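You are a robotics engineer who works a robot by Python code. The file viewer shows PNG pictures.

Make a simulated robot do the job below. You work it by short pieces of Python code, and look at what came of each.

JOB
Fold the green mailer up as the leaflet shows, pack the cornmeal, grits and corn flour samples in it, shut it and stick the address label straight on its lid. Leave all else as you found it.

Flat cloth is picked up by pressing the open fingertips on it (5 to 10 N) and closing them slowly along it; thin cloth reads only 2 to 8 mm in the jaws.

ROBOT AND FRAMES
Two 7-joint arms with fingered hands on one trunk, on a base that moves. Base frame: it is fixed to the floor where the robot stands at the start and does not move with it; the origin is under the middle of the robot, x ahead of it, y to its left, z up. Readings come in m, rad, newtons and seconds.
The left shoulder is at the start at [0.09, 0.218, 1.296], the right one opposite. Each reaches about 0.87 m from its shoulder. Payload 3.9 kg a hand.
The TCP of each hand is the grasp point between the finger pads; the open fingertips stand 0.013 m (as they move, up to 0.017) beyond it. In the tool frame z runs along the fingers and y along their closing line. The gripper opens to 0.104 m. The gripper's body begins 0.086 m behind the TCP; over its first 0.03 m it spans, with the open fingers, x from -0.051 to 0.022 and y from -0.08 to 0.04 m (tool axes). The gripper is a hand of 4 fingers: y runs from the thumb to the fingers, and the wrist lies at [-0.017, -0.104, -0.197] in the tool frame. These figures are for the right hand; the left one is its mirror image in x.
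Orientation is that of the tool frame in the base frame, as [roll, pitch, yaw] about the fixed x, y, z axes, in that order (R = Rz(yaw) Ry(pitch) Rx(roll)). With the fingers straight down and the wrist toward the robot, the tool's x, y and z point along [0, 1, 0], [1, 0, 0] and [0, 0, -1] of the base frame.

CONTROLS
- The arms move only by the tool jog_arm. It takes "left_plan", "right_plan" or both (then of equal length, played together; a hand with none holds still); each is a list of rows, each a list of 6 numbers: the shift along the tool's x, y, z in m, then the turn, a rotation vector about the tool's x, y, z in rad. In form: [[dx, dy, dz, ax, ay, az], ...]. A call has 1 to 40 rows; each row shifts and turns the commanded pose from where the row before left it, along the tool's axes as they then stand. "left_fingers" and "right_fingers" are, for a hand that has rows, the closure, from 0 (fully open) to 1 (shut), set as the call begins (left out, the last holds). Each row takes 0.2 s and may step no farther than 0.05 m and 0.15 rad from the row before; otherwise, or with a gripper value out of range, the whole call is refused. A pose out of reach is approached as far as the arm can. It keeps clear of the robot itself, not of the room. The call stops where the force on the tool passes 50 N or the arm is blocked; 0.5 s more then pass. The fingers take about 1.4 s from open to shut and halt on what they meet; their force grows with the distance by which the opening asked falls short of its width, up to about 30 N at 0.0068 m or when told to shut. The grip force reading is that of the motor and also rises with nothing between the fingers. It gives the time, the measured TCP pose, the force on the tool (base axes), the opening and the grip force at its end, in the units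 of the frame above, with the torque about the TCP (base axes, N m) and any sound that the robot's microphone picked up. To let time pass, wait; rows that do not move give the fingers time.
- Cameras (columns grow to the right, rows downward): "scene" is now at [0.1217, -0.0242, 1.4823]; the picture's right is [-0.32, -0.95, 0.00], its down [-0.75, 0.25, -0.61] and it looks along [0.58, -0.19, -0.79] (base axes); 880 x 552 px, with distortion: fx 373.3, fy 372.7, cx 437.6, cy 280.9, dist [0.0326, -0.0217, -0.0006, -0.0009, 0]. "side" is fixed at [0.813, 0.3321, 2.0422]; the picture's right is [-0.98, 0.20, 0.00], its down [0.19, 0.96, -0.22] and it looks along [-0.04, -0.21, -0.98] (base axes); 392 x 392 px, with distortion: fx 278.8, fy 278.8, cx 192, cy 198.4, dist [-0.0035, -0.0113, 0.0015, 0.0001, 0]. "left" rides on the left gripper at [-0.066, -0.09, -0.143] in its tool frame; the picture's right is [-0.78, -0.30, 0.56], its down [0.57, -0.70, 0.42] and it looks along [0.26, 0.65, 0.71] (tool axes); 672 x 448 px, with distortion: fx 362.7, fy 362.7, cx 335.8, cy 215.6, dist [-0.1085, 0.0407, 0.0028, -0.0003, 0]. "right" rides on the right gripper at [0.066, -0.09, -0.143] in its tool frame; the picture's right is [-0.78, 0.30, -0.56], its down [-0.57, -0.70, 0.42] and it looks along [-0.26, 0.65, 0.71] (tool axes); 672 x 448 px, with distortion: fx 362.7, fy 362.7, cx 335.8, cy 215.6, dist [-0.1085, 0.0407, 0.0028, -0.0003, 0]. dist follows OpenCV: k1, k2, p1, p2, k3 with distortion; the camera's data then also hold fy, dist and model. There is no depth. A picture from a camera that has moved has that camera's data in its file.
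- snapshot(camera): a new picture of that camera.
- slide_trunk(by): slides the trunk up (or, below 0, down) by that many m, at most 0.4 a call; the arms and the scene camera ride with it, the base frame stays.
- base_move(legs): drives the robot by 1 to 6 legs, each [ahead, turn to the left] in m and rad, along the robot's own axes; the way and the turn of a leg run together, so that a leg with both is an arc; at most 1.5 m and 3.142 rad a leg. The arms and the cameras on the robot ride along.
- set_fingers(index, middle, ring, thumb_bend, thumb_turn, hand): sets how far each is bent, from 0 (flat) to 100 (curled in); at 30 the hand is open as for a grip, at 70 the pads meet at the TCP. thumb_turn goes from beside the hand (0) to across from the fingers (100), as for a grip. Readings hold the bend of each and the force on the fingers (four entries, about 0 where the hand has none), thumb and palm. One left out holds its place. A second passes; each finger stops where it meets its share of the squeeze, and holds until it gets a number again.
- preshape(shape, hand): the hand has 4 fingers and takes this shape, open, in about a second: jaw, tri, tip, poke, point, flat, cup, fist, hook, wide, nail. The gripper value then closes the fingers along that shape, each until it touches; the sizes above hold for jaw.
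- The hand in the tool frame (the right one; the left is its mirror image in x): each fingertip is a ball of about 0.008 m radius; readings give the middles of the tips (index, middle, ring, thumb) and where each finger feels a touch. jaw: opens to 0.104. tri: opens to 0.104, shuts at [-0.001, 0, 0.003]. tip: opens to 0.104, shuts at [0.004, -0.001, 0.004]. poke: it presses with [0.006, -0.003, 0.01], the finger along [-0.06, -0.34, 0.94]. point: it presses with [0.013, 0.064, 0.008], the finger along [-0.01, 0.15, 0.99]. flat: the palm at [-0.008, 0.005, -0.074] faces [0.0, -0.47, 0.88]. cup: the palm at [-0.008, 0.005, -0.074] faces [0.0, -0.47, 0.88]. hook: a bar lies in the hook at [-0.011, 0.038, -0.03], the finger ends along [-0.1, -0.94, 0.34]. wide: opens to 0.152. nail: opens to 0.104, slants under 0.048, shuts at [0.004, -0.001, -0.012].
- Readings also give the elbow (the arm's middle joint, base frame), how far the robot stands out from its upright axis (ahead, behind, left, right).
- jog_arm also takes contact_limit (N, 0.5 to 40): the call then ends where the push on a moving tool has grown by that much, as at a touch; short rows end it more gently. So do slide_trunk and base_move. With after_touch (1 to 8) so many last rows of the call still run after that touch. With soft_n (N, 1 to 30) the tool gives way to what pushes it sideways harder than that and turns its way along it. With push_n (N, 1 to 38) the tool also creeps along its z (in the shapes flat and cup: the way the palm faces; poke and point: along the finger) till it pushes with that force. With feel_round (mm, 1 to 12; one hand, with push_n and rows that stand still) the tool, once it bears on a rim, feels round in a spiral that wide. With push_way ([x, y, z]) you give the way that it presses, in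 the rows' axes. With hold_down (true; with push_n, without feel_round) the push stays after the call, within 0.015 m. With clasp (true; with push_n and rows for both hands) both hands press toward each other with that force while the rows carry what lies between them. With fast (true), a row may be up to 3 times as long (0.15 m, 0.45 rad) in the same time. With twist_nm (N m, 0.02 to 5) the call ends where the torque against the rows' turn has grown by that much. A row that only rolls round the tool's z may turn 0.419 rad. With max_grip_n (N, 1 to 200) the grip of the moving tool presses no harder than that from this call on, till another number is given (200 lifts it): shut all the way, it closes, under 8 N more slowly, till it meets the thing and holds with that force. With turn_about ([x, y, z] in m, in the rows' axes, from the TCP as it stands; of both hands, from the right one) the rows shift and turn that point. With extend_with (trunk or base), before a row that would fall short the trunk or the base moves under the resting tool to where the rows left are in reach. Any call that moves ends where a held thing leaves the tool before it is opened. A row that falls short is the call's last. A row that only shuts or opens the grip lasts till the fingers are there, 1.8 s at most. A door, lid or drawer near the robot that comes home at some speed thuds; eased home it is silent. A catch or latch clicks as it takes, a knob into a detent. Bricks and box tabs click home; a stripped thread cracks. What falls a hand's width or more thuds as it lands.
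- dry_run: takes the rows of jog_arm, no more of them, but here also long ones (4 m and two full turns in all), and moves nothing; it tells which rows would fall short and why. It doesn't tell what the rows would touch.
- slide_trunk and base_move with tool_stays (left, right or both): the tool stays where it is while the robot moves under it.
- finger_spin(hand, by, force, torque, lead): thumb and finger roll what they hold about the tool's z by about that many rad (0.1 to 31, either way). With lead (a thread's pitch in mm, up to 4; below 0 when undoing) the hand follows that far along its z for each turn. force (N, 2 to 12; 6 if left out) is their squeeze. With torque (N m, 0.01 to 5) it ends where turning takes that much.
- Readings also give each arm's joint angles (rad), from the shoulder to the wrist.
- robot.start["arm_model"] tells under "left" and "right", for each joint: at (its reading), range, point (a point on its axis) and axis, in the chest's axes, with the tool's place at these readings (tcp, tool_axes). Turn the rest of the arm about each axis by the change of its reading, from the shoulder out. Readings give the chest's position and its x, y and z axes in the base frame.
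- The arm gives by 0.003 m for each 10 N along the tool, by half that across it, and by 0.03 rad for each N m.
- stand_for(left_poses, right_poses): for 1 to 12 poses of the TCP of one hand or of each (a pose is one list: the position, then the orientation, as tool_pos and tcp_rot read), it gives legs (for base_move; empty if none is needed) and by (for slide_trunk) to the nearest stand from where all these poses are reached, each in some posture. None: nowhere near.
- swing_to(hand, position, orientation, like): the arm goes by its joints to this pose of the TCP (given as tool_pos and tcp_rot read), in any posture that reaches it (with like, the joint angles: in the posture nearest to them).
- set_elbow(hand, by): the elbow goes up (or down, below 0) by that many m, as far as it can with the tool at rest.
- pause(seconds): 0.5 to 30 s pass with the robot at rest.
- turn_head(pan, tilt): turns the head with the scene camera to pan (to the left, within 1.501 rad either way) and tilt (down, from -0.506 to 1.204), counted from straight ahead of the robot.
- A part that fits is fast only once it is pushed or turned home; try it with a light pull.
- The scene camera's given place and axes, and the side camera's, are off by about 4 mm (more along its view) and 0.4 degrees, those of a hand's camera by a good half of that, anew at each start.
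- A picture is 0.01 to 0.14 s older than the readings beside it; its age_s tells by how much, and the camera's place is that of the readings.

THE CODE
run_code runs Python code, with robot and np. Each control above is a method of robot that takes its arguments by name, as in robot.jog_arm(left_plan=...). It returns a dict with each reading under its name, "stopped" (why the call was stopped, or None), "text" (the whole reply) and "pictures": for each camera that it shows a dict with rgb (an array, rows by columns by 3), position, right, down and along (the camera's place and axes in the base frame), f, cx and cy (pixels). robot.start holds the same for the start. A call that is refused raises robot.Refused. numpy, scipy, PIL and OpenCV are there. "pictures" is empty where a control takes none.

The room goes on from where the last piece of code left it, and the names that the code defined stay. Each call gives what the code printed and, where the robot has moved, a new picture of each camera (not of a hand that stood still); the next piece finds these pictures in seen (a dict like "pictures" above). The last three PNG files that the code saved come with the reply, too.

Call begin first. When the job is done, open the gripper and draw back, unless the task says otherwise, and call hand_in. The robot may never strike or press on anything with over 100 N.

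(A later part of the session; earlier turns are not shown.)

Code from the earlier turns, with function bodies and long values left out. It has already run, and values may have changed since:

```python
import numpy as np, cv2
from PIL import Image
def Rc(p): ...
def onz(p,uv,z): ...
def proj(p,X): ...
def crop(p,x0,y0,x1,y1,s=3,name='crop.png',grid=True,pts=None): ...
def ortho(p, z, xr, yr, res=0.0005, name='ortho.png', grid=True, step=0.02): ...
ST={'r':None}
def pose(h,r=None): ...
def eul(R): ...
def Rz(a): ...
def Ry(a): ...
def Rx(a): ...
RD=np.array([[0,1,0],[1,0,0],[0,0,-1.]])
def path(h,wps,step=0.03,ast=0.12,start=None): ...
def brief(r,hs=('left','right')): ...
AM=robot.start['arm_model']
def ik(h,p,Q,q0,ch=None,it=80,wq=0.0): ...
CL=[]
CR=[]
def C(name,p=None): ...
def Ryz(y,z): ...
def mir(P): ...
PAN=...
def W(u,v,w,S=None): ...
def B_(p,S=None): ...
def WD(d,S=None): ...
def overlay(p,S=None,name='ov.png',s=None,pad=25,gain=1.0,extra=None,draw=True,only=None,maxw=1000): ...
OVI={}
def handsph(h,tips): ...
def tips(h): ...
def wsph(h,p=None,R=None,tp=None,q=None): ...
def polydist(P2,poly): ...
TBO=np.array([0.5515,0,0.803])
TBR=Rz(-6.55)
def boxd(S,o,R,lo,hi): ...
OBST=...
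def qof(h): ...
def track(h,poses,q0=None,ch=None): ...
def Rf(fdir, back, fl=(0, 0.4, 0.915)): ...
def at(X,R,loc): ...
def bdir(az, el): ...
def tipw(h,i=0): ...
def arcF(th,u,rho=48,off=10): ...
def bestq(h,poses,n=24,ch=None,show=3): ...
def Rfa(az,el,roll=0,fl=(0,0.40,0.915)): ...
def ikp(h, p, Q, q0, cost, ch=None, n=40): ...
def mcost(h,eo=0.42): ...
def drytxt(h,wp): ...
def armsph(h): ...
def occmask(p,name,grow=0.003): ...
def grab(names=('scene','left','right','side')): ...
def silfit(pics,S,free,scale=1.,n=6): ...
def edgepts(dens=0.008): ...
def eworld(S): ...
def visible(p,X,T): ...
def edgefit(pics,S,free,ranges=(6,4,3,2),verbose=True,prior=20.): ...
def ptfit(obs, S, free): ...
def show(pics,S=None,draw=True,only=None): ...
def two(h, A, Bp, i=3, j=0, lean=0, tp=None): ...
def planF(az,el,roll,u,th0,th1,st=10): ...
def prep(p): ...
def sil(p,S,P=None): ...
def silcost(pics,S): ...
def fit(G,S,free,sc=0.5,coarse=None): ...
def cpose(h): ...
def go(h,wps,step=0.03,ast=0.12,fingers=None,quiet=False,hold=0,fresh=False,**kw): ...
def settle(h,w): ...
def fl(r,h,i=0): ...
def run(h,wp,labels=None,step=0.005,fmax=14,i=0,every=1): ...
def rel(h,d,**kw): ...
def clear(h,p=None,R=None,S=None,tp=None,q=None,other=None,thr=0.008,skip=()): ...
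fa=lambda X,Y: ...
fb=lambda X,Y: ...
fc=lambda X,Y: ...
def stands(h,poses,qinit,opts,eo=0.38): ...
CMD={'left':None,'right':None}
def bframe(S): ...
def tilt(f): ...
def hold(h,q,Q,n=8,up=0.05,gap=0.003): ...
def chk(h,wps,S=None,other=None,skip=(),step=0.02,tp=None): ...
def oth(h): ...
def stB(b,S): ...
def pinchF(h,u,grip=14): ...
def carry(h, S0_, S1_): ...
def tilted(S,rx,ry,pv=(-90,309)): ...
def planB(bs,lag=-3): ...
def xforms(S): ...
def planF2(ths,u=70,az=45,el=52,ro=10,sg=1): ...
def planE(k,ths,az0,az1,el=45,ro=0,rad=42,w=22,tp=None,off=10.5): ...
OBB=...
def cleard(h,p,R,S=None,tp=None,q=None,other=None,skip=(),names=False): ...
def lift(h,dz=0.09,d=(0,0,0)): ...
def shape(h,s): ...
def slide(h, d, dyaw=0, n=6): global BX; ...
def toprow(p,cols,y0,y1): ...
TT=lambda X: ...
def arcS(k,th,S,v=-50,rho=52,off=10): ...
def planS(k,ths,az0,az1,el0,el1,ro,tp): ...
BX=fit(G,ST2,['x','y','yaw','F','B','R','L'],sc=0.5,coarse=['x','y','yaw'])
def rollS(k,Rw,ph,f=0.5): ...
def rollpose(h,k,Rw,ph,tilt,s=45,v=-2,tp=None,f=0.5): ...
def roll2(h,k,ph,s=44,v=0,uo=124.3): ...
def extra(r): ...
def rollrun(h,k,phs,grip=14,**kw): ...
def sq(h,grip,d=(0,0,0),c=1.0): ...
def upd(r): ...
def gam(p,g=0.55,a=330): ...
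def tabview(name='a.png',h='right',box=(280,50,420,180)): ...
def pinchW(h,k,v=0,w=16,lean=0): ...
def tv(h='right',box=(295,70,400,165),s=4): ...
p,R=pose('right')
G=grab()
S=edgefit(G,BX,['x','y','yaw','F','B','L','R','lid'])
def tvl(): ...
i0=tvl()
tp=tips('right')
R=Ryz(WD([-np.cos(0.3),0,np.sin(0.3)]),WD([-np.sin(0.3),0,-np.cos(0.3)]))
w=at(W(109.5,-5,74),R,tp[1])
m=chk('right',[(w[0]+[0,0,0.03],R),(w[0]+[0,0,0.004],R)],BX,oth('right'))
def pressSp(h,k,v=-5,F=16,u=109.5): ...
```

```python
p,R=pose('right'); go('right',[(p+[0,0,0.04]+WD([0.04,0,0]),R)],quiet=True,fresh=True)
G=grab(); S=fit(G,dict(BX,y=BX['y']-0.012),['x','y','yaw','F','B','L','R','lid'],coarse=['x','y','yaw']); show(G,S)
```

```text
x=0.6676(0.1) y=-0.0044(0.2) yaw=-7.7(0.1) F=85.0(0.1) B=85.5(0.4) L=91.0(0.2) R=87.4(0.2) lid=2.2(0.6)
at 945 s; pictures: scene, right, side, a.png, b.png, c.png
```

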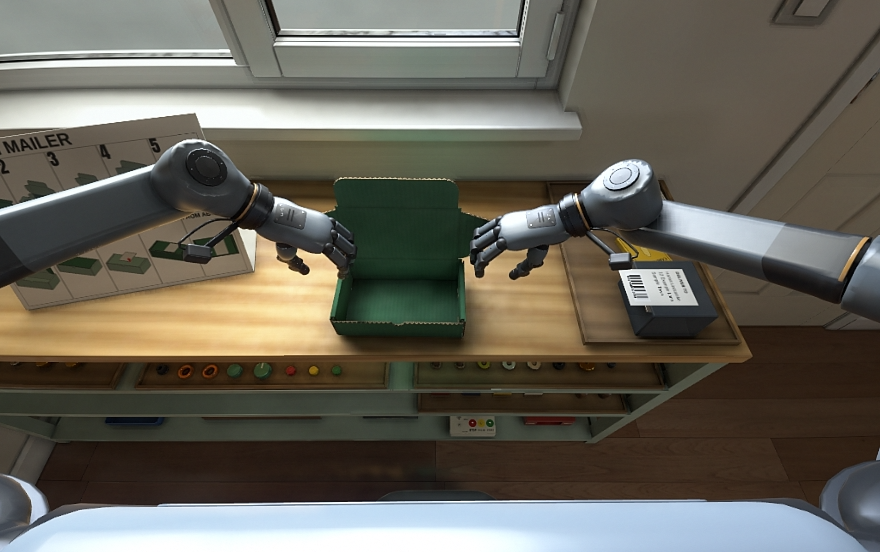

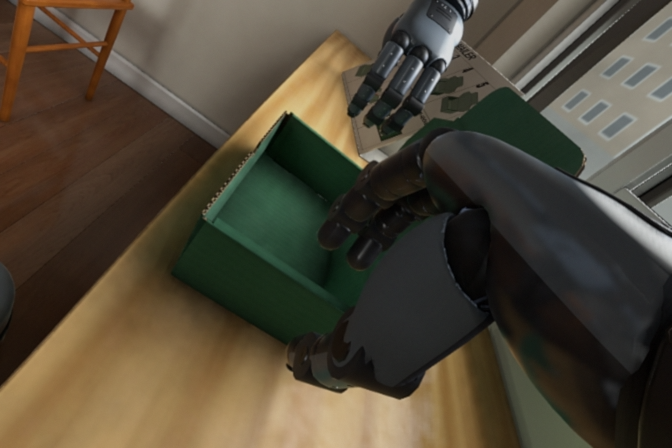

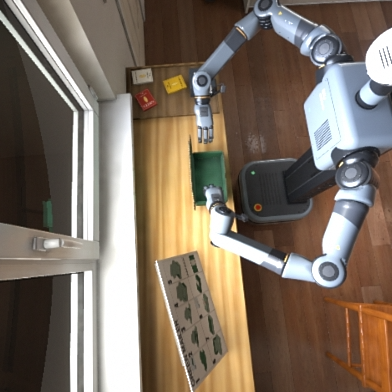

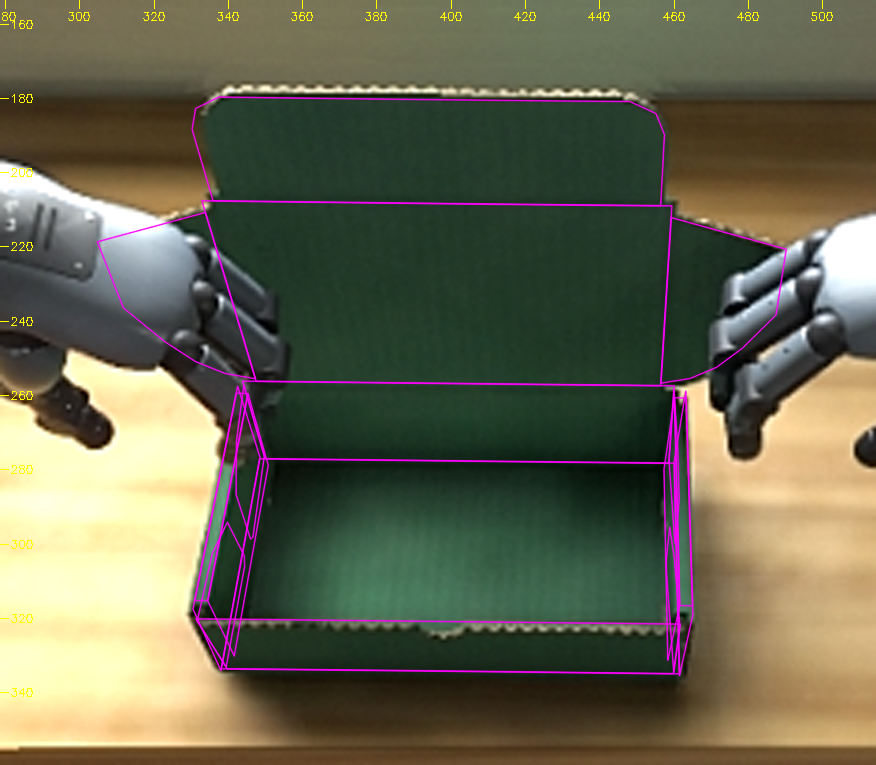

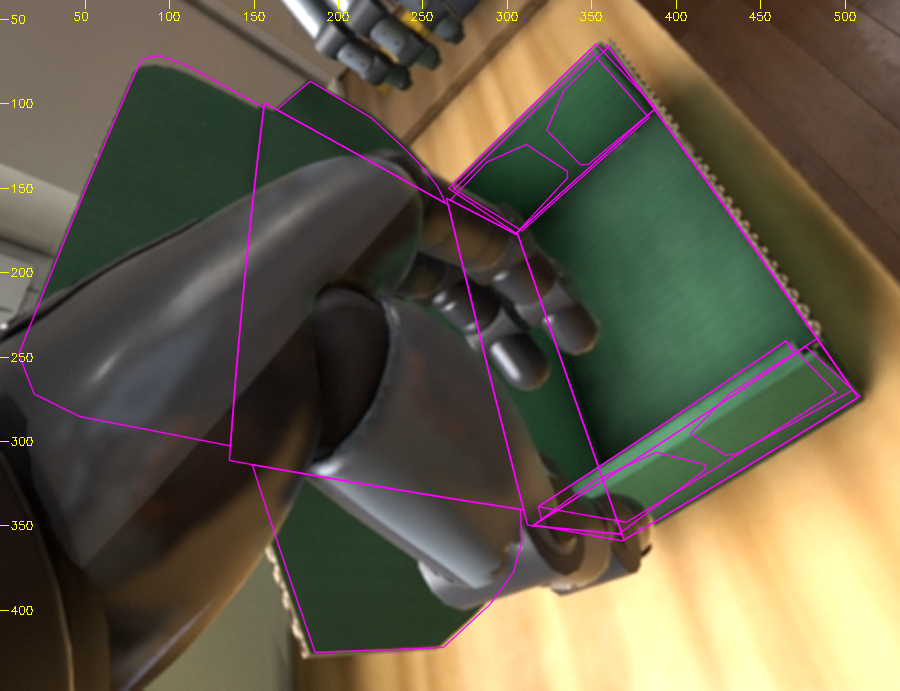

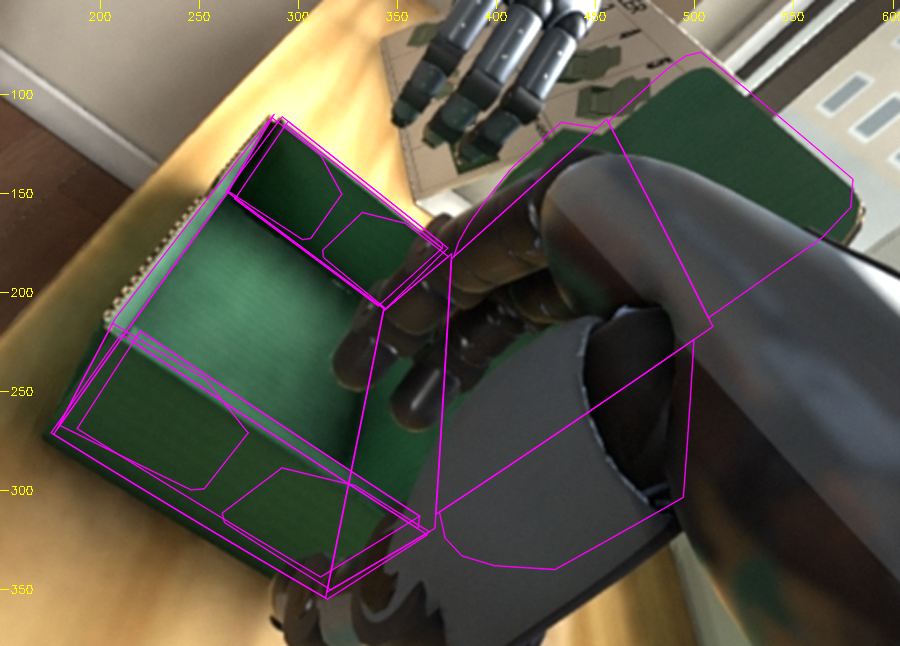

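```python
src='''
from scipy.ndimage import map_coordinates
from scipy.optimize import least_squares
def mkedges():
    E=[]
    for k,(par,hp,ax,poly) in PAN.items():
        if k in ('FR','FL','BR','BL'): continue
        P=np.array(poly,float); c=P.mean(0)
        hs=[(k,hp,ax)] if par else []
        hs+=[(j,v[1],v[2]) for j,v in PAN.items() if v[0]==k]
        for a,b in zip(P,np.roll(P,-1,0)):
            L=np.linalg.norm(b-a); d=(b-a)/L; n=np.array([d[1],-d[0]]); n*=np.sign(n@((a+b)/2-c)); cr=''
            for j,p_,x_ in hs:
                x_=np.array(x_,float); f=lambda q:abs((q-p_)[0]*x_[1]-(q-p_)[1]*x_[0])
                if f(a)<0.1 and f(b)<0.1: cr=j
            m=max(1,int(L/5))
            for t in (np.arange(m)+0.5)/m:
                q=a+(b-a)*t
                if k=='F' and cr=='' and abs(q[0])<13: continue
                if L<8: continue
                E.append((k,q,d,n,cr))
    return E
E2=mkedges()
def eworld2(S,cam,side=None):
    T=xforms(S); K=np.array([e[0] for e in E2]); q=np.array([e[1] for e in E2]); d=np.array([e[2] for e in E2]); n=np.array([e[3] for e in E2])
    an=np.array([np.clip(S.get(e[4],0),0,100) if e[4] else 0 for e in E2]); X=np.zeros((len(E2),3)); D=X.copy(); N=X.copy(); s=np.zeros(len(E2))
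    for k,(R,t) in T.items():
        i=K==k
        if not i.any(): continue
        X0=t+(q[i]*1e-3)@R[:,:2].T; s[i]=np.sign((cam-X0)@R[:,2]) if side is None else side[i]
        N[i]=n[i]@R[:,:2].T; D[i]=d[i]@R[:,:2].T
        X[i]=X0+0.0015*s[i,None]*R[:,2]-N[i]*(0.0015*s[i]*np.tan(np.radians(an[i])/2))[:,None]
    return X,D,N,s,T
def hitbox(T,cam,X,far=False):
    hit=np.zeros(len(X),bool); V=X-cam
    for k,(R,t) in T.items():
        c=(cam-t)@R; v=V@R; w0=0.0015*np.sign(c[2]); s=(w0-c[2])/np.where(np.abs(v[:,2])<1e-9,1e-9,v[:,2]); P=c[:2]+v[:,:2]*s[:,None]
        L=np.linalg.norm(V,axis=1); ok=(s>0)&((s<1-0.003/L)|far)
        hit|=ok&(polydist(P,PAN[k][3])<(0.0012 if far else 0.0001))
    return hit
def efit(pics,S,free,ranges=(7,4,3,2),verbose=True,prior=20.,only=None,keep=None):
    S=dict(S); S00=dict(S); sc=np.array([0.001 if k in ('x','y','z') else 1. for k in free]); cut=np.array([e[4]=='' for e in E2]); K=np.array([e[0] for e in E2])
    for rg in ranges:
        M=[]
        for p in pics:
            prep(p); cam=np.array(p['position']); X,D,N,s,T=eworld2(S,cam); H,Wd=p['g'].shape
            Y=(X-cam)@Rc(p).T; vis=(Y[:,2]>0.02)&(np.hypot(Y[:,0],Y[:,1])<1.5*Y[:,2])&~hitbox(T,cam,X)
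            V=X-cam; V/=np.linalg.norm(V,axis=1,keepdims=True); O=np.cross(V,D); O/=np.linalg.norm(O,axis=1,keepdims=True)+1e-9; O*=np.sign((O*N).sum(1))[:,None]
            silh=~hitbox(T,cam,X+O*0.004,True); band=cut&((N*V).sum(1)<-0.35)
            vis&=(silh|band)&(np.abs((O*N).sum(1))>0.12)
            if only is not None: vis&=np.isin(K,only)
            uv=proj(p,X); nr=proj(p,X+O*0.001)-uv; tg=proj(p,X+D*0.001)-uv; n2=np.stack([-tg[:,1],tg[:,0]],1); n2/=np.linalg.norm(n2,axis=1,keepdims=True)+1e-9; nr=n2*np.sign((n2*nr).sum(1))[:,None]
            vis&=(uv[:,0]>8)&(uv[:,0]<Wd-8)&(uv[:,1]>8)&(uv[:,1]<H-8); i=np.where(vis)[0]
            i=i[~p['occ'][uv[i,1].astype(int),uv[i,0].astype(int)]]
            if len(i)==0: continue
            mm=np.linalg.norm(X[i]-cam,axis=1).mean()/p['f']*1000; R_=max(1.5,rg/mm)
            ss=np.linspace(-R_,R_,31); Q=uv[i,None]+ss[None,:,None]*nr[i,None]
            if 'rr' not in p: p['rr']=cv2.GaussianBlur(p['rgb'][...,0].astype(np.float32),(0,0),0.6)
            f=lambda Q:map_coordinates(p['rr'],[Q[...,1],Q[...,0]],order=1,mode='nearest')
            e=0.6*nr[i,None]; gg=f(Q+e)-f(Q-e)
            j=(gg*np.exp(-0.25*(ss/R_)**2)).argmax(1); a=np.arange(len(i)); st=gg[a,j]; k=(st>7)&(j>0)&(j<30)
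            M.append((p,i[k],Q[a,j][k],nr[i][k],np.minimum(st[k],25)/25/max(0.7,0.8/mm)*(0.5 if p.get('name')=='side' else 1),s))
        def res(x):
            S2=dict(S); S2.update(zip(free,x*sc))
            return np.concatenate([((proj(p,eworld2(S2,np.array(p['position']),s)[0][i])-q)*n).sum(1)*w for p,i,q,n,w,s in M if len(i)]+[(x-np.array([S00.get(k,0) for k in free])/sc)/prior])
        so=least_squares(res,np.array([S.get(k,0) for k in free])/sc,loss='cauchy',max_nfev=10,x_scale=1.0,diff_step=None)
        S.update(zip(free,[float(a) for a in so.x*sc]))
    if verbose:
        sd=np.sqrt(np.diag(np.linalg.pinv(so.jac.T@so.jac)))
        print(' '.join('%s=%.*f(%.1f)'%(k,4 if k in ('x','y','z') else 1,S[k],s_) for k,s_ in zip(free,sd)),'| n',[len(m[1]) for m in M],'med %.2f'%np.median(np.abs(so.fun)))
    return S
def show2(pics,S,names='abc',g=0.7,maxw=900,draw=True):
    for p,n in zip(pics,names):
        try:
            q=dict(p,rgb=np.clip((p['rgb']/255.)**g*280,0,255).astype(np.uint8)); c=overlay(q,S,None,draw=False,maxw=maxw); x0,y0,s,_=OVI[None]; OVI[n+'.png']=(x0,y0,s,p)
            cam=np.array(p['position']); X,D,N,sd,T=eworld2(S,cam); Y=(X-cam)@Rc(p).T; v=(Y[:,2]>0.02)&(np.hypot(Y[:,0],Y[:,1])<1.5*Y[:,2])&~hitbox(T,cam,X)
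            if draw:
              for a in ((proj(p,X[v])-[x0,y0]+0.5)*s*16).astype(int): cv2.circle(c,(int(a[0]),int(a[1])),20,(255,0,255),-1,cv2.LINE_AA,4)
            Image.fromarray(c).save(n+'.png')
        except Exception as e: print('no view',p.get('name'),e)
'''
open('lib9.py','w').write(src); exec(src)
import time; t0=time.time()
S0=dict(S,R=90,L=90,y=S['y']-0.002)
S1=efit(G,S0,['x','y','yaw','F','B','L','R','lid']); print(time.time()-t0)
for p in G[:3]: efit([p],S1,['x','y','yaw'])
show2(G,S1)
```

```text
x=0.6661(0.1) y=-0.0040(0.1) yaw=-8.1(0.1) F=83.7(0.3) B=84.6(0.7) L=91.7(0.2) R=87.3(0.3) lid=1.3(1.0) | n [184, 163, 94, 116] med 0.40
21.543798208236694
x=0.6659(0.2) y=-0.0042(0.2) yaw=-8.3(0.2) | n [184] med 0.43
x=0.6662(0.1) y=-0.0041(0.1) yaw=-8.1(0.1) | n [156] med 0.45
x=0.6661(0.2) y=-0.0055(0.4) yaw=-6.8(0.2) | n [136] med 0.78
at 945 s; pictures: a.png, b.png, c.png
```

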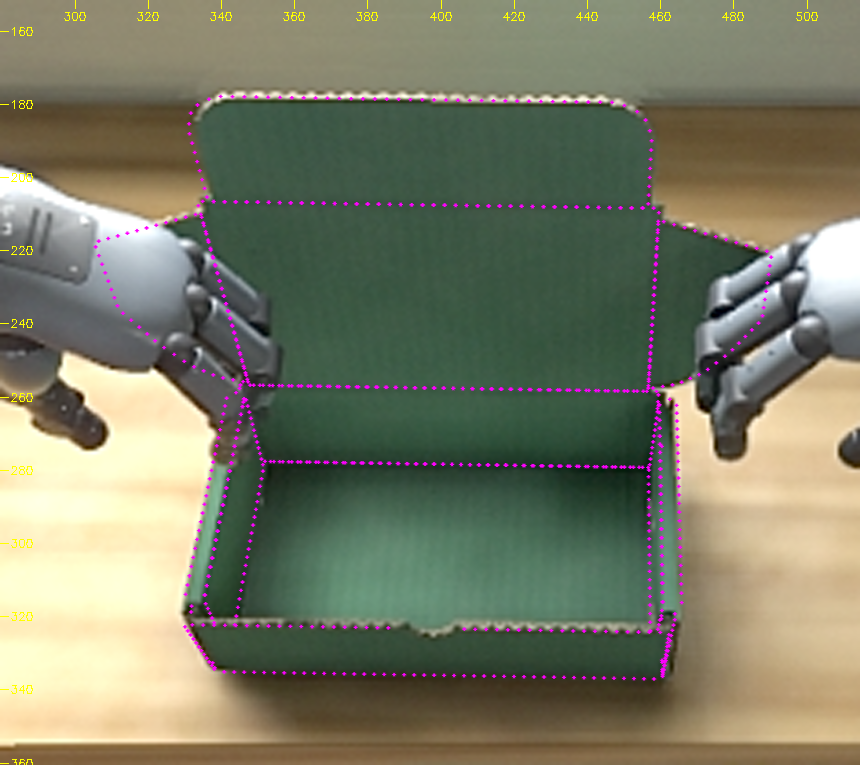

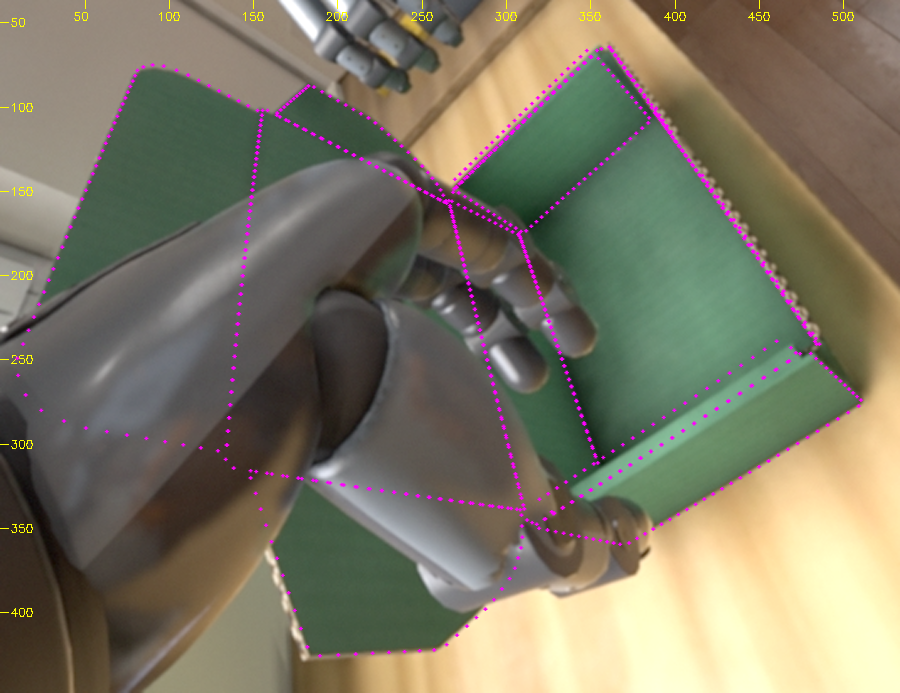

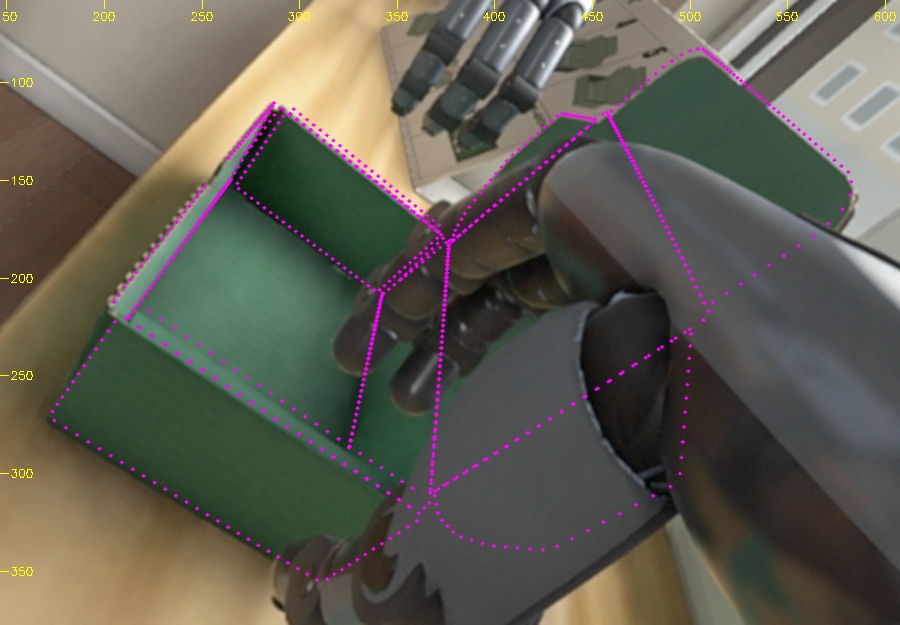

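```python
side=[(115,-65.5),(177,-65.5),(177,65.5),(115,65.5)]; spine=[(177,-61),(183,-61),(183,61),(177,61)]; inner=[(183,-61),(242.5,-58.5),(242.5,58.5),(183,61)]
PAN['R']=('base',(115,0),(0,-1),side); PAN['L']=('base',(-115,0),(0,1),mir(side))
PAN['Rs']=('R',(177,0),(0,-1),spine); PAN['Ls']=('L',(-177,0),(0,1),mir(spine))
PAN['Ri']=('Rs',(183,0),(0,-1),inner); PAN['Li']=('Ls',(-183,0),(0,1),mir(inner))
E2=mkedges()
S1=efit(G,dict(S1,R=90,L=90),['x','y','yaw','F','B','L','R','lid'],ranges=(4,2)); BX=dict(S1)
pressSp('left','L',v=0,F=7,u=111)
```

```text
x=0.6661(0.1) y=-0.0040(0.1) yaw=-8.1(0.1) F=83.5(0.3) B=84.5(0.6) L=89.6(0.5) R=88.2(0.3) lid=1.3(0.9) | n [191, 155, 106, 117] med 0.48
chk left L/midT:7 Ls/idxT:6 Li/idxT:6 | every row is in reach
  0.9 N tip w 71.4;  0.7 N tip w 70.5;  4.0 N tip w 70.8;  4.7 N tip w 70.8;  5.6 N tip w 70.8;  8.4 N tip w 70.9;
at 956 s; pictures: scene, left, side
```

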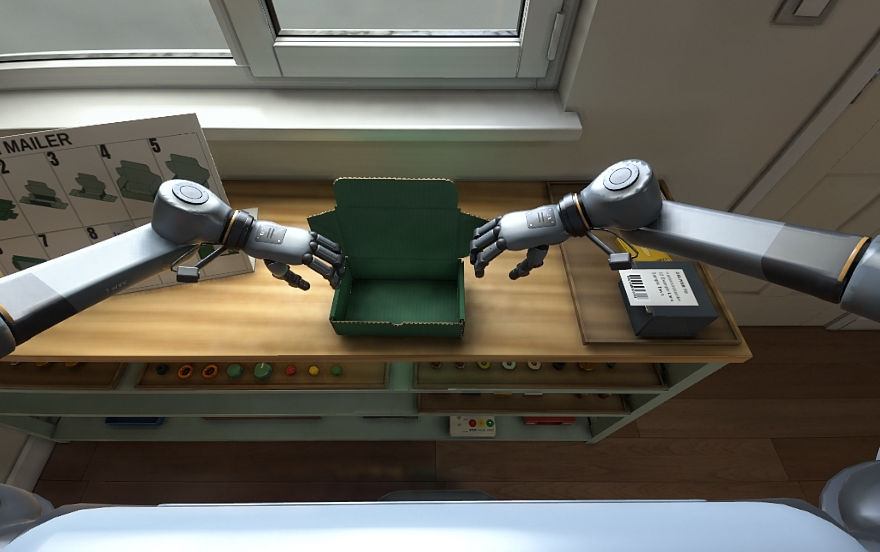

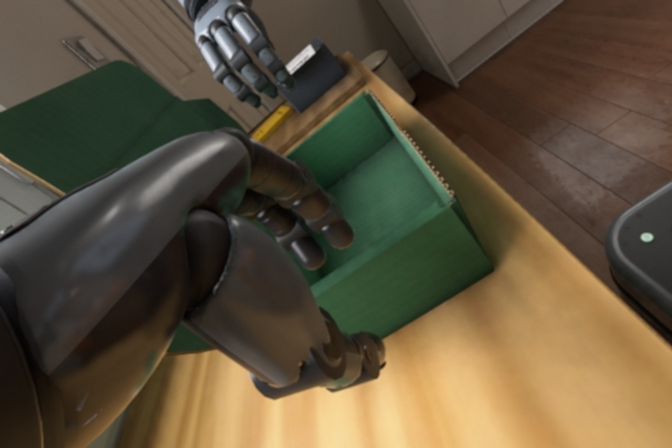

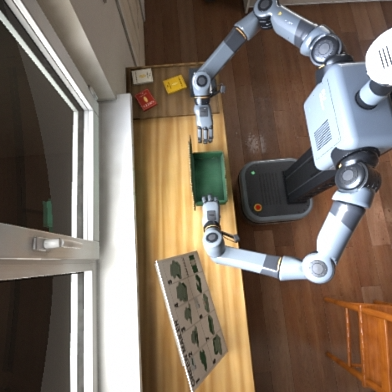

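```python
print(ST['r']['text'][:2500])
print(OBST)
p,R=pose('left'); m=chk('left',[(p+[0,0,0.05],R),(W(-170,-110,190),R)],BX,oth('left'))
if m['ok']: go('left',[(p+[0,0,0.05],R),(W(-170,-110,190),R)],fresh=True)
```

```text
t: 955.5
left_tool_pos: [0.6845, 0.1371, 0.8796]
left_tcp_rot: [2.842, -0.001, -0.143]
left_wrist_force: [0.2, -0.5, -0.5]
left_mean force: [-0.15, 0.36, 0.15]
left_wrist_torque: [0.01, -0.01, -0.03]
left_finger_gap: 0.0465
left_finger_force: 0.1
left_shape: jaw
left_bend: [52.0, 52.0, 52.0, 51.0, 100.0]
left_finger forces: [0.1, 0.0, 0.0, 0.0, 0.0, 0.1]
left_fingertips: [[-0.0098, 0.0317, 0.0046], [0.0111, 0.0302, 0.0042], [0.0319, 0.0303, 0.0021], [0.0001, -0.0318, 0.0033]]
left_joint angles: [0.597, 1.192, -1.018, 1.41, -0.721, 1.084, 1.34]
left_elbow: [0.4251, 0.4297, 1.1437]
right_tool_pos: [0.6445, -0.172, 0.9207]
right_tcp_rot: [2.843, -0.003, 3.007]
right_wrist_force: [0.1, 1.0, -0.2]
right_mean force: [-0.03, -0.38, 0.04]
right_wrist_torque: [0.02, 0.03, 0.02]
right_finger_gap: 0.046
right_finger_force: 0.0
right_shape: jaw
right_bend: [52.0, 52.0, 52.0, 52.0, 100.0]
right_finger forces: [0.0, 0.1, 0.1, 0.0, 0.0, 0.1]
right_fingertips: [[0.0098, 0.0317, 0.0037], [-0.0107, 0.0308, 0.0042], [-0.0329, 0.0305, -0.0002], [-0.0002, -0.0315, 0.003]]
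right_joint angles: [0.862, 1.216, -1.288, 1.653, -0.661, 0.791, 1.545]
right_elbow: [0.3572, -0.4976, 1.179]
left joints allow a turn about the tool's z of: [4.887, -1.047]
trunk travel left (down, up): [-0.681, 0.259]
robot x, y, heading: [0.1713, -0.0116, -0.114]
stands out: [0.56, 0.235, 0.534, 0.53]
chest position: [0.1674, -0.0123, 1.2286]
chest axes: [[0.9935, -0.1138, -0.0001], [0.1138, 0.9935, 0.0], [0.0001, 0.0, 1.0]]
head pan, tilt: [-0.002, 0.977]
{'table': ([0, -0.62, -0.8], [0.48, 1.4, 0]), 'sill': ([0.41, -0.37, 0.14], [0.7, 1.3, 0.18]), 'wall': ([0.48, -2, -0.8], [0.7, 2, 1.5]), 'tray': ([0.027, -0.615, 0], [0.456, -0.322, 0.014]), 'disp': ([0.043, -0.53, 0], [0.158, -0.42, 0.084]), 'label': ([0.062, -0.5, 0.08], [0.139, -0.387, 0.086]), 'smp': ([0.17, -0.6, 0], [0.45, -0.36, 0.024])}
chk left  | every row is in reach
t 957.8 stopped: None
 left pos [0.5794, 0.1783, 0.9946] rot [2.843, 0.006, -0.141] F [0.0, -0.1, -0.5] T [0.01, -0.03, 0.01] gap 0.0465 ff [0.0, 0.1, 0.0, 0.0, 0.0, 0.0]
  | left joints allow a turn about the tool's z of: [4.538, -1.047]
at 958 s; pictures: scene, left, side
```

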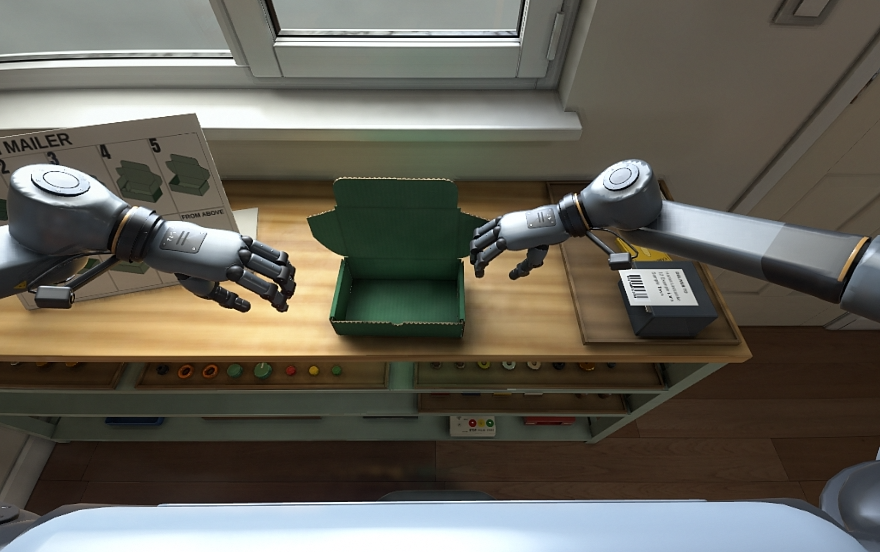

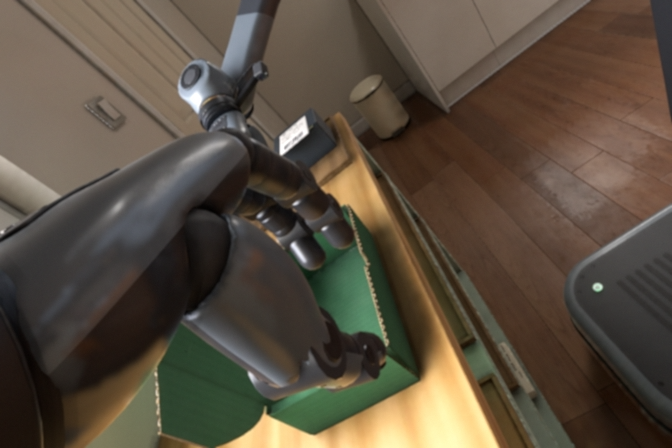

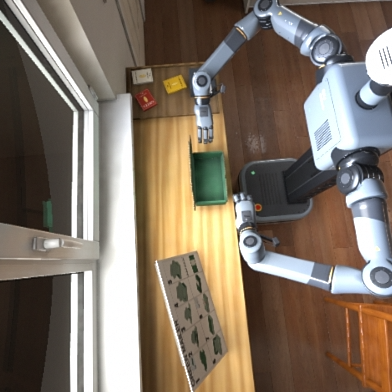

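```python
def Rh(hd,lean=0,tilt=0):
    # fingers down, closing line (thumb->fingers) along heading hd
    return Rz(hd)@RD@Ry(lean)@Rx(tilt)
P={'grits':(np.array([0.880,-0.463,0.822]),Rh(19)),'flour':(np.array([0.877,-0.596,0.822]),Rh(88)),'meal':(np.array([0.728,-0.517,0.822]),Rh(100)),'box':(W(0,10,14),Rh(82))}
sd=seen['side']; sd=C('side',sd)
for z in (0.2,0.3):
    print([onz(sd,uv,z).round(3).tolist() for uv in [(240,192),(313,188),(275,160),(278,222)]])
r=robot.stand_for(right_poses=[[float(a) for a in list(p)+eul(R)] for p,R in P.values()]); print(r['text'][:400])
def chest_at(x,y,hd,z):
    R=Rz(hd); return np.array([x,y,z])+R@np.array([-0.004,0,0]),R
for st in [(0.25,-0.25,-6.5,1.25),(0.24,-0.35,-6.5,1.25),(0.24,-0.35,10,1.25),(0.23,-0.42,15,1.25),(0.25,-0.3,-6.5,1.18)]:
    ch=chest_at(*st); out=[]
    for n,(p,R) in P.items():
        ms=[]
        for dz in (0,0.14):
            q,e=ik('right',p+[0,0,dz],R,qof('right'),ch)
            if e<1e-3:
                q=ikp('right',p+[0,0,dz],R,q,mcost('right',0.3),ch,n=10); lo,hi=np.array(AM['right']['range']).T; ms.append(round(float(np.minimum(q-lo,hi-q).min()),2))
            else: ms.append(-round(float(e),3))
        out.append((n,ms))
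    print(st,out)
```

```text
[[0.399, -0.044, 0.2], [-0.098, 0.028, 0.2], [0.104, -0.219, 0.2], [0.199, 0.206, 0.2]]
[[0.421, -0.023, 0.3], [-0.049, 0.045, 0.3], [0.142, -0.189, 0.3], [0.233, 0.213, 0.3]]
legs: [[0.0, -1.25], [0.2372, 0.0], [0.0, 1.511]]
by: -0.2
(0.25, -0.25, -6.5, 1.25) [('grits', [0.32, 0.02]), ('flour', [-0.027, 0.33]), ('meal', [0.94, 0.78]), ('box', [0.31, 0.17])]
(0.24, -0.35, -6.5, 1.25) [('grits', [0.28, -0.011]), ('flour', [-0.013, 0.62]), ('meal', [1.05, 0.84]), ('box', [-0.174, 0.1])]
(0.24, -0.35, 10, 1.25) [('grits', [0.67, 0.55]), ('flour', [0.76, 0.79]), ('meal', [0.99, 0.8]), ('box', [0.32, 0.02])]
(0.23, -0.42, 15, 1.25) [('grits', [0.82, 0.56]), ('flour', [0.86, 0.84]), ('meal', [0.95, 0.78]), ('box', [-0.002, 0.19])]
(0.25, -0.3, -6.5, 1.18) [('grits', [0.18, 0.02]), ('flour', [0.34, 0.63]), ('meal', [0.95, 0.74]), ('box', [0.22, 0.19])]
at 958 s; pictures: scene, side
```

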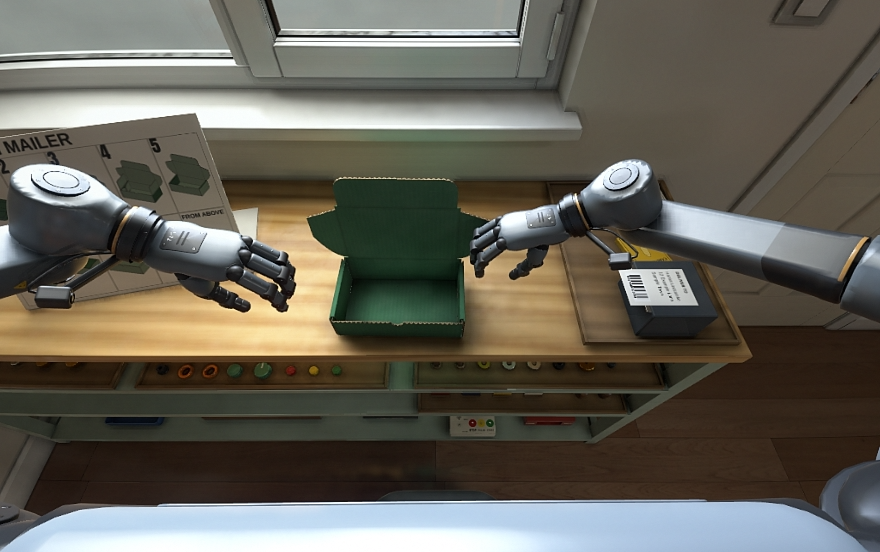

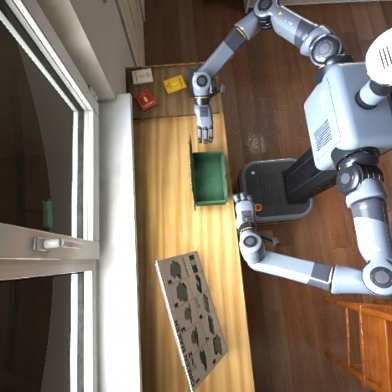

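```python
def pp(n,hd=82):
    p,R=P[n]; b=W(0,10,14); Rb=Rh(hd)
    wps=[(p+[0,0,0.12],R),(b+[0,0,0.12]+WD([0.1,-0.02,0]),Rb),(b+[0,0,0.12],Rb),(b,Rb)]
    return [(p,R)]+path('right',wps,0.05,0.2,(p,R))
t0=time.time()
for st in [(0.24,-0.22,15,1.22),(0.22,-0.30,15,1.22),(0.24,-0.25,30,1.22),(0.24,-0.28,0,1.2)]:
    ch=chest_at(*st); print(st)
    for n,hd in [('grits',82),('grits',-8),('flour',82),('meal',82)]:
        print(n,hd,end=' '); q=bestq('right',pp(n,hd),n=8,ch=ch,show=1)
        if q is None: print('none')
print(time.time()-t0)
```

```text
(0.24, -0.22, 15, 1.22)
grits 82   bestq -0.92 [ 0.21  0.08  0.4   1.7   0.25 -1.32 -0.4 ] margin 0.16 elbow out 0.13
grits -8   bestq -1.28 [ 0.21  0.08  0.4   1.7   0.25 -1.32 -0.4 ] margin 0.02 elbow out 0.09
flour 82   bestq -0.39 [ 1.16  1.13 -2.54  0.67  0.45  1.28  0.76] margin 0.02 elbow out 0.25
meal 82   bestq -0.37 [ 1.49  1.57 -2.54  1.58 -0.07  0.84  0.69] margin 0.02 elbow out 0.25
(0.22, -0.3, 15, 1.22)
grits 82   bestq -0.69 [ 0.18  0.55  0.1   1.49 -2.51  1.09  2.98] margin 0.02 elbow out 0.20
grits -8   bestq -0.83 [ 1.14  1.32 -1.66  1.45 -1.85  0.37 -2.55] margin 0.30 elbow out 0.11
flour 82   bestq -0.77 [ 1.29  1.1  -2.52  0.85  0.38  1.11  0.84] margin 0.02 elbow out 0.17
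meal 82   bestq -0.72 [ 1.54  1.44 -2.53  1.64 -0.01  0.71  0.79] margin 0.02 elbow out 0.17
(0.24, -0.25, 30, 1.22)
grits 82   bestq -1.13 [ 0.17 -0.04  0.77  1.86  0.19 -1.4  -0.54] margin 0.07 elbow out 0.12
grits -8   bestq -1.28 [ 0.17 -0.04  0.77  1.86  0.19 -1.4  -0.54] margin 0.02 elbow out 0.10
flour 82   bestq -0.15 [ 0.03  1.03  0.27  0.69 -1.53  1.56  1.18] margin 0.02 elbow out 0.34
meal 82   bestq -0.51 [-0.34  0.54  0.69  1.54 -1.89  1.82  1.32] margin 0.06 elbow out 0.23
(0.24, -0.28, 0, 1.2)
grits 82   bestq -1.00 [ 0.44  0.49 -0.17  1.38 -2.5   1.1   2.98] margin 0.02 elbow out 0.13
grits -8   bestq -1.41 [ 0.38  0.22 -0.2   1.56  0.32 -1.22 -0.01] margin 0.02 elbow out 0.06
flour 82   bestq -1.20 [ 1.32  0.75 -2.53  0.55  0.35  1.26  0.95] margin 0.03 elbow out 0.08
meal 82   bestq -1.15 [ 1.64  1.13 -2.5   1.56  0.01  0.78  0.85] margin 0.03 elbow out 0.09
38.01247978210449
at 958 s; pictures: none, as the robot has not moved
```

```python
src='''
def basepose():
    a=ST['r']['robot x, y, heading']; return np.array(a[:2]),a[2]
def wrap(a): return (a+np.pi)%(2*np.pi)-np.pi
def mklegs(x,y,hd,back=0.0,fwd=0.0,rev=False):
    p,a=basepose(); hd=np.radians(hd); L=[]
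    if back: L.append([-back,0.]); p=p-back*np.array([np.cos(a),np.sin(a)])
    t=np.array([x,y])-fwd*np.array([np.cos(hd),np.sin(hd)]); d=t-p; b=np.arctan2(d[1],d[0])+(np.pi if rev else 0)
    L+=[[0.,float(wrap(b-a))],[float(np.linalg.norm(d))*(-1 if rev else 1),0.],[0.,float(wrap(hd-b))]]
    if fwd: L.append([fwd,0.])
    return L
def sphd(s,S):
    out={}
    if S is not None:
        for k,(Rk,tk) in xforms(S).items():
            L=(s[:,:3]-tk)@Rk; out[k]=(np.hypot(polydist(L[:,:2],PAN[k][3]),L[:,2])-0.0015-s[:,3]).min()
    for k,(lo,hi) in OBST.items(): out[k]=boxd(s,TBO,TBR,lo,hi).min()
    for k,(o,Rr,lo,hi) in OBB.items(): out[k]=boxd(s,o,Rr,lo,hi).min()
    return out
def sweep(legs,S=None):
    p0,a0=basepose(); s=np.vstack([wsph(h,q=qof(h))[0] for h in ('left','right')])
    bs=np.array([[sx*0.155,sy*0.125,0.2,0.08] for sx in (1,-1) for sy in (1,-1)]); bs[:,:3]=bs[:,:3]@Rz(np.degrees(a0)).T+[*p0,0]
    p,a=p0.copy(),a0; m={}
    for d,t in legs:
        n=int(max(abs(d)/0.02,abs(t)/0.04))+1
        for i in range(n):
            a+=t/n/2; p=p+d/n*np.array([np.cos(a),np.sin(a)]); a+=t/n/2
            f=lambda s:np.c_[(s[:,:3]-[*p0,0])@Rz(np.degrees(a-a0)).T+[*p,0],s[:,3]]
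            for k,v in sphd(f(s),S or BX).items(): m[k]=min(m.get(k,9),v)
            m['BASE']=min(m.get('BASE',9),sphd(f(bs),None)['table'])
    print('sweep',{k:round(v*1000) for k,v in m.items() if v<0.08},'end',p.round(3),round(np.degrees(a),1)); return min(m.values())
def drive(legs,mind=0.025):
    if sweep(legs)<mind: print('NOT DRIVEN'); return None
    r=upd(robot.base_move(legs=legs)); CMD['left']=CMD['right']=None; print('drive',r['stopped'],r['robot x, y, heading']); return r
'''
open('lib10.py','w').write(src); exec(src)
p,R=pose('right'); wp=[(p+[0,0,0.05],R),(W(170,-110,190),R)]
if chk('right',wp,BX,oth('right'))['ok']: go('right',wp,fresh=True,quiet=True)
L=mklegs(0.20,-0.25,12,back=0.06); print(L); sweep(L)
```

```text
chk right  | every row is in reach
[[-0.06, 0.0], [0.0, -1.111134355082248], [0.260641799604472, 0.0], [0.0, 1.4345738653215676]]
sweep {'lid': 68, 'WR': 52, 'T': 11, 'BASE': 42} end [ 0.2  -0.25] 12.0
at 960 s; pictures: scene, right, side
```

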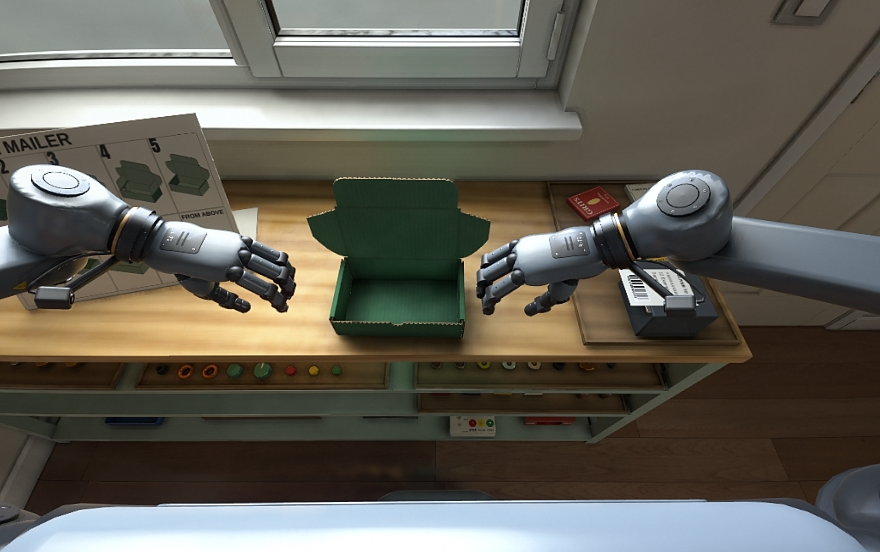

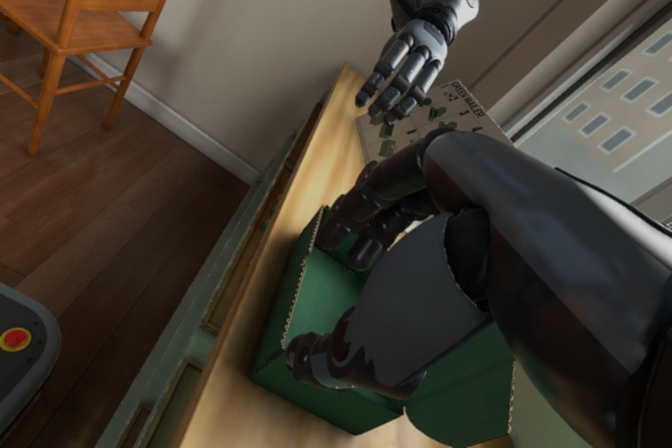

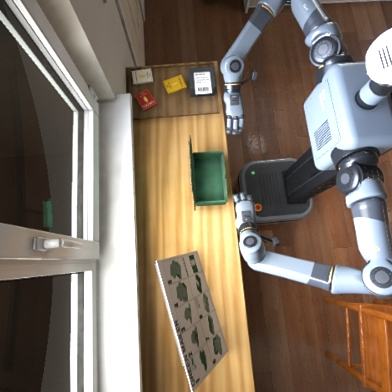

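```python
p,R=pose('left'); wp=[(p+WD([-0.09,-0.12,0.0]),Rz(35)@R)]
if chk('left',wp,BX,oth('left'))['ok']: go('left',wp,fresh=True,quiet=True)
r=upd(robot.slide_trunk(by=0.10)); print(r['chest position'])
L=mklegs(0.20,-0.25,12,back=0.06); r=drive(L)
if r: 
    r=upd(robot.turn_head(pan=-0.45,tilt=0.85)); brief(r)
```

```text
chk left  | every row is in reach
[0.1671, -0.0113, 1.3263]
sweep {'BASE': 42} end [ 0.2  -0.25] 12.0
drive None [0.1944, -0.2522, 0.188]
t 973.6 stopped: None
 left pos [0.3973, 0.1232, 1.0948] rot [2.841, 0.008, 0.774] F [-0.9, -0.1, -0.3] T [0.01, 0.0, 0.0] gap 0.0465 ff [0.0, 0.0, 0.1, 0.0, 0.1, 0.0]
 right pos [0.5838, -0.281, 1.0947] rot [2.845, -0.004, -2.972] F [-0.3, -0.9, 0.0] T [-0.03, -0.01, 0.02] gap 0.046 ff [0.0, 0.0, 0.0, 0.0, 0.0, 0.1]
at 974 s; pictures: scene, right, left, side
```

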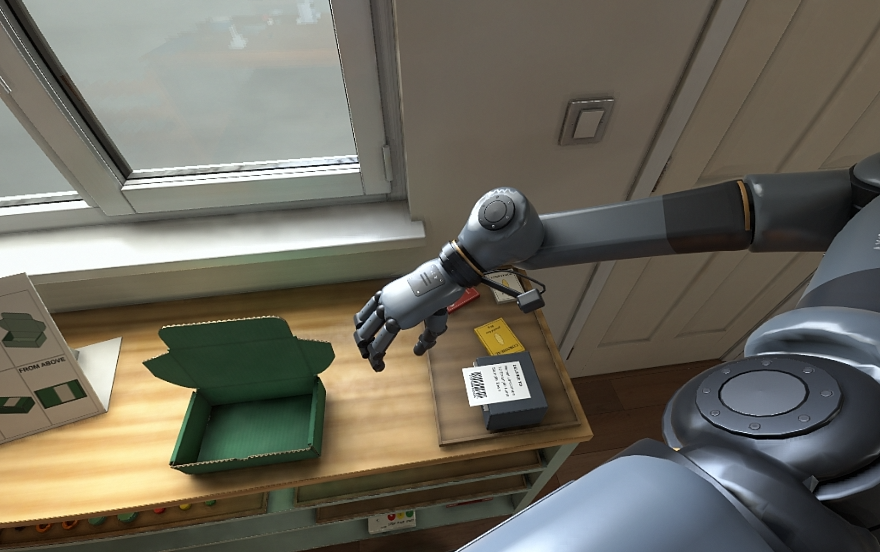

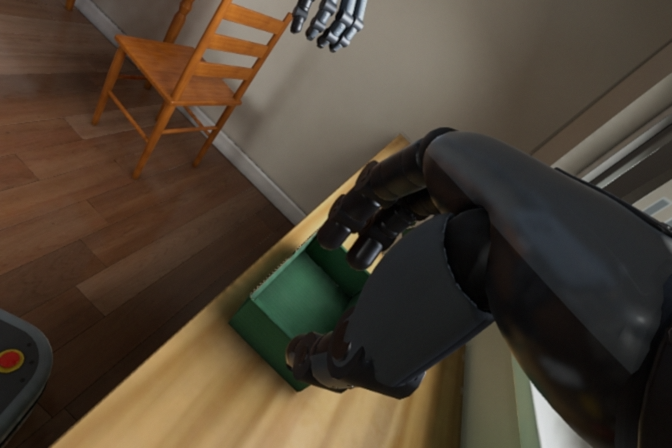

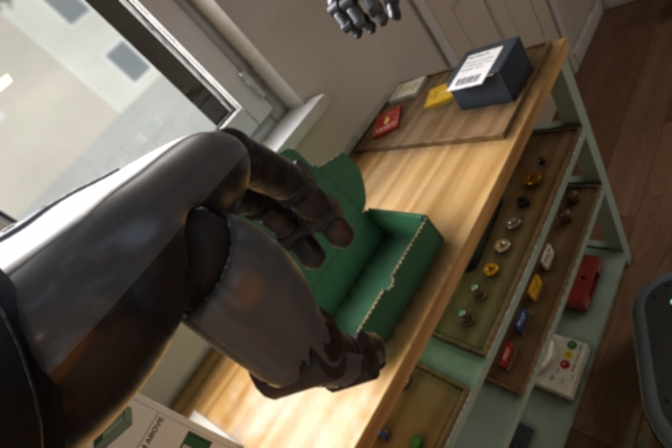

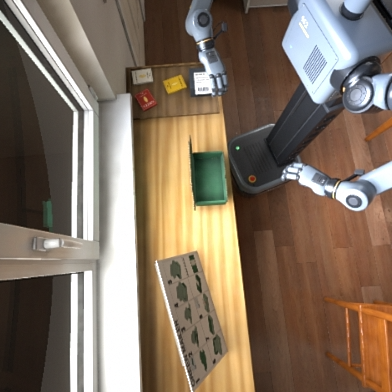

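```python
r=upd(robot.slide_trunk(by=-0.10)); CMD['left']=CMD['right']=None; print(r['chest position'])
shape('right','jaw'); go('right',[pose('right')],fingers=0.0,hold=5,quiet=True)
wp=[(np.array([0.70,-0.48,0.99]),Rh(95,0,-8)),(np.array([0.74,-0.52,0.96]),Rh(95))]
if chk('right',wp,BX,oth('right'))['ok']: go('right',wp,fresh=True)
print(qof('right'))
V1=grab()
ortho(V1[2],0.823,(0.66,0.98),(-0.68,-0.36),0.0004,'a.png'); ortho(V1[0],0.823,(0.66,0.98),(-0.68,-0.36),0.0004,'b.png');
```

```text
[0.1947, -0.2521, 1.2269]
chk right  | every row is in reach
t 980.9 stopped: None
 right pos [0.7389, -0.5213, 0.9604] rot [3.138, -0.003, -3.056] F [-0.5, -0.2, -0.5] T [-0.02, 0.01, -0.06] gap 0.1014 ff [0.0, 0.1, 0.0, 0.1, 0.1, 0.0]
  | right joints allow a turn about the tool's z of: [1.047, -4.887]
[ 0.791  1.621 -1.192  1.487 -0.688  1.162  1.405]
at 981 s; pictures: scene, right, left, side, a.png, b.png
```

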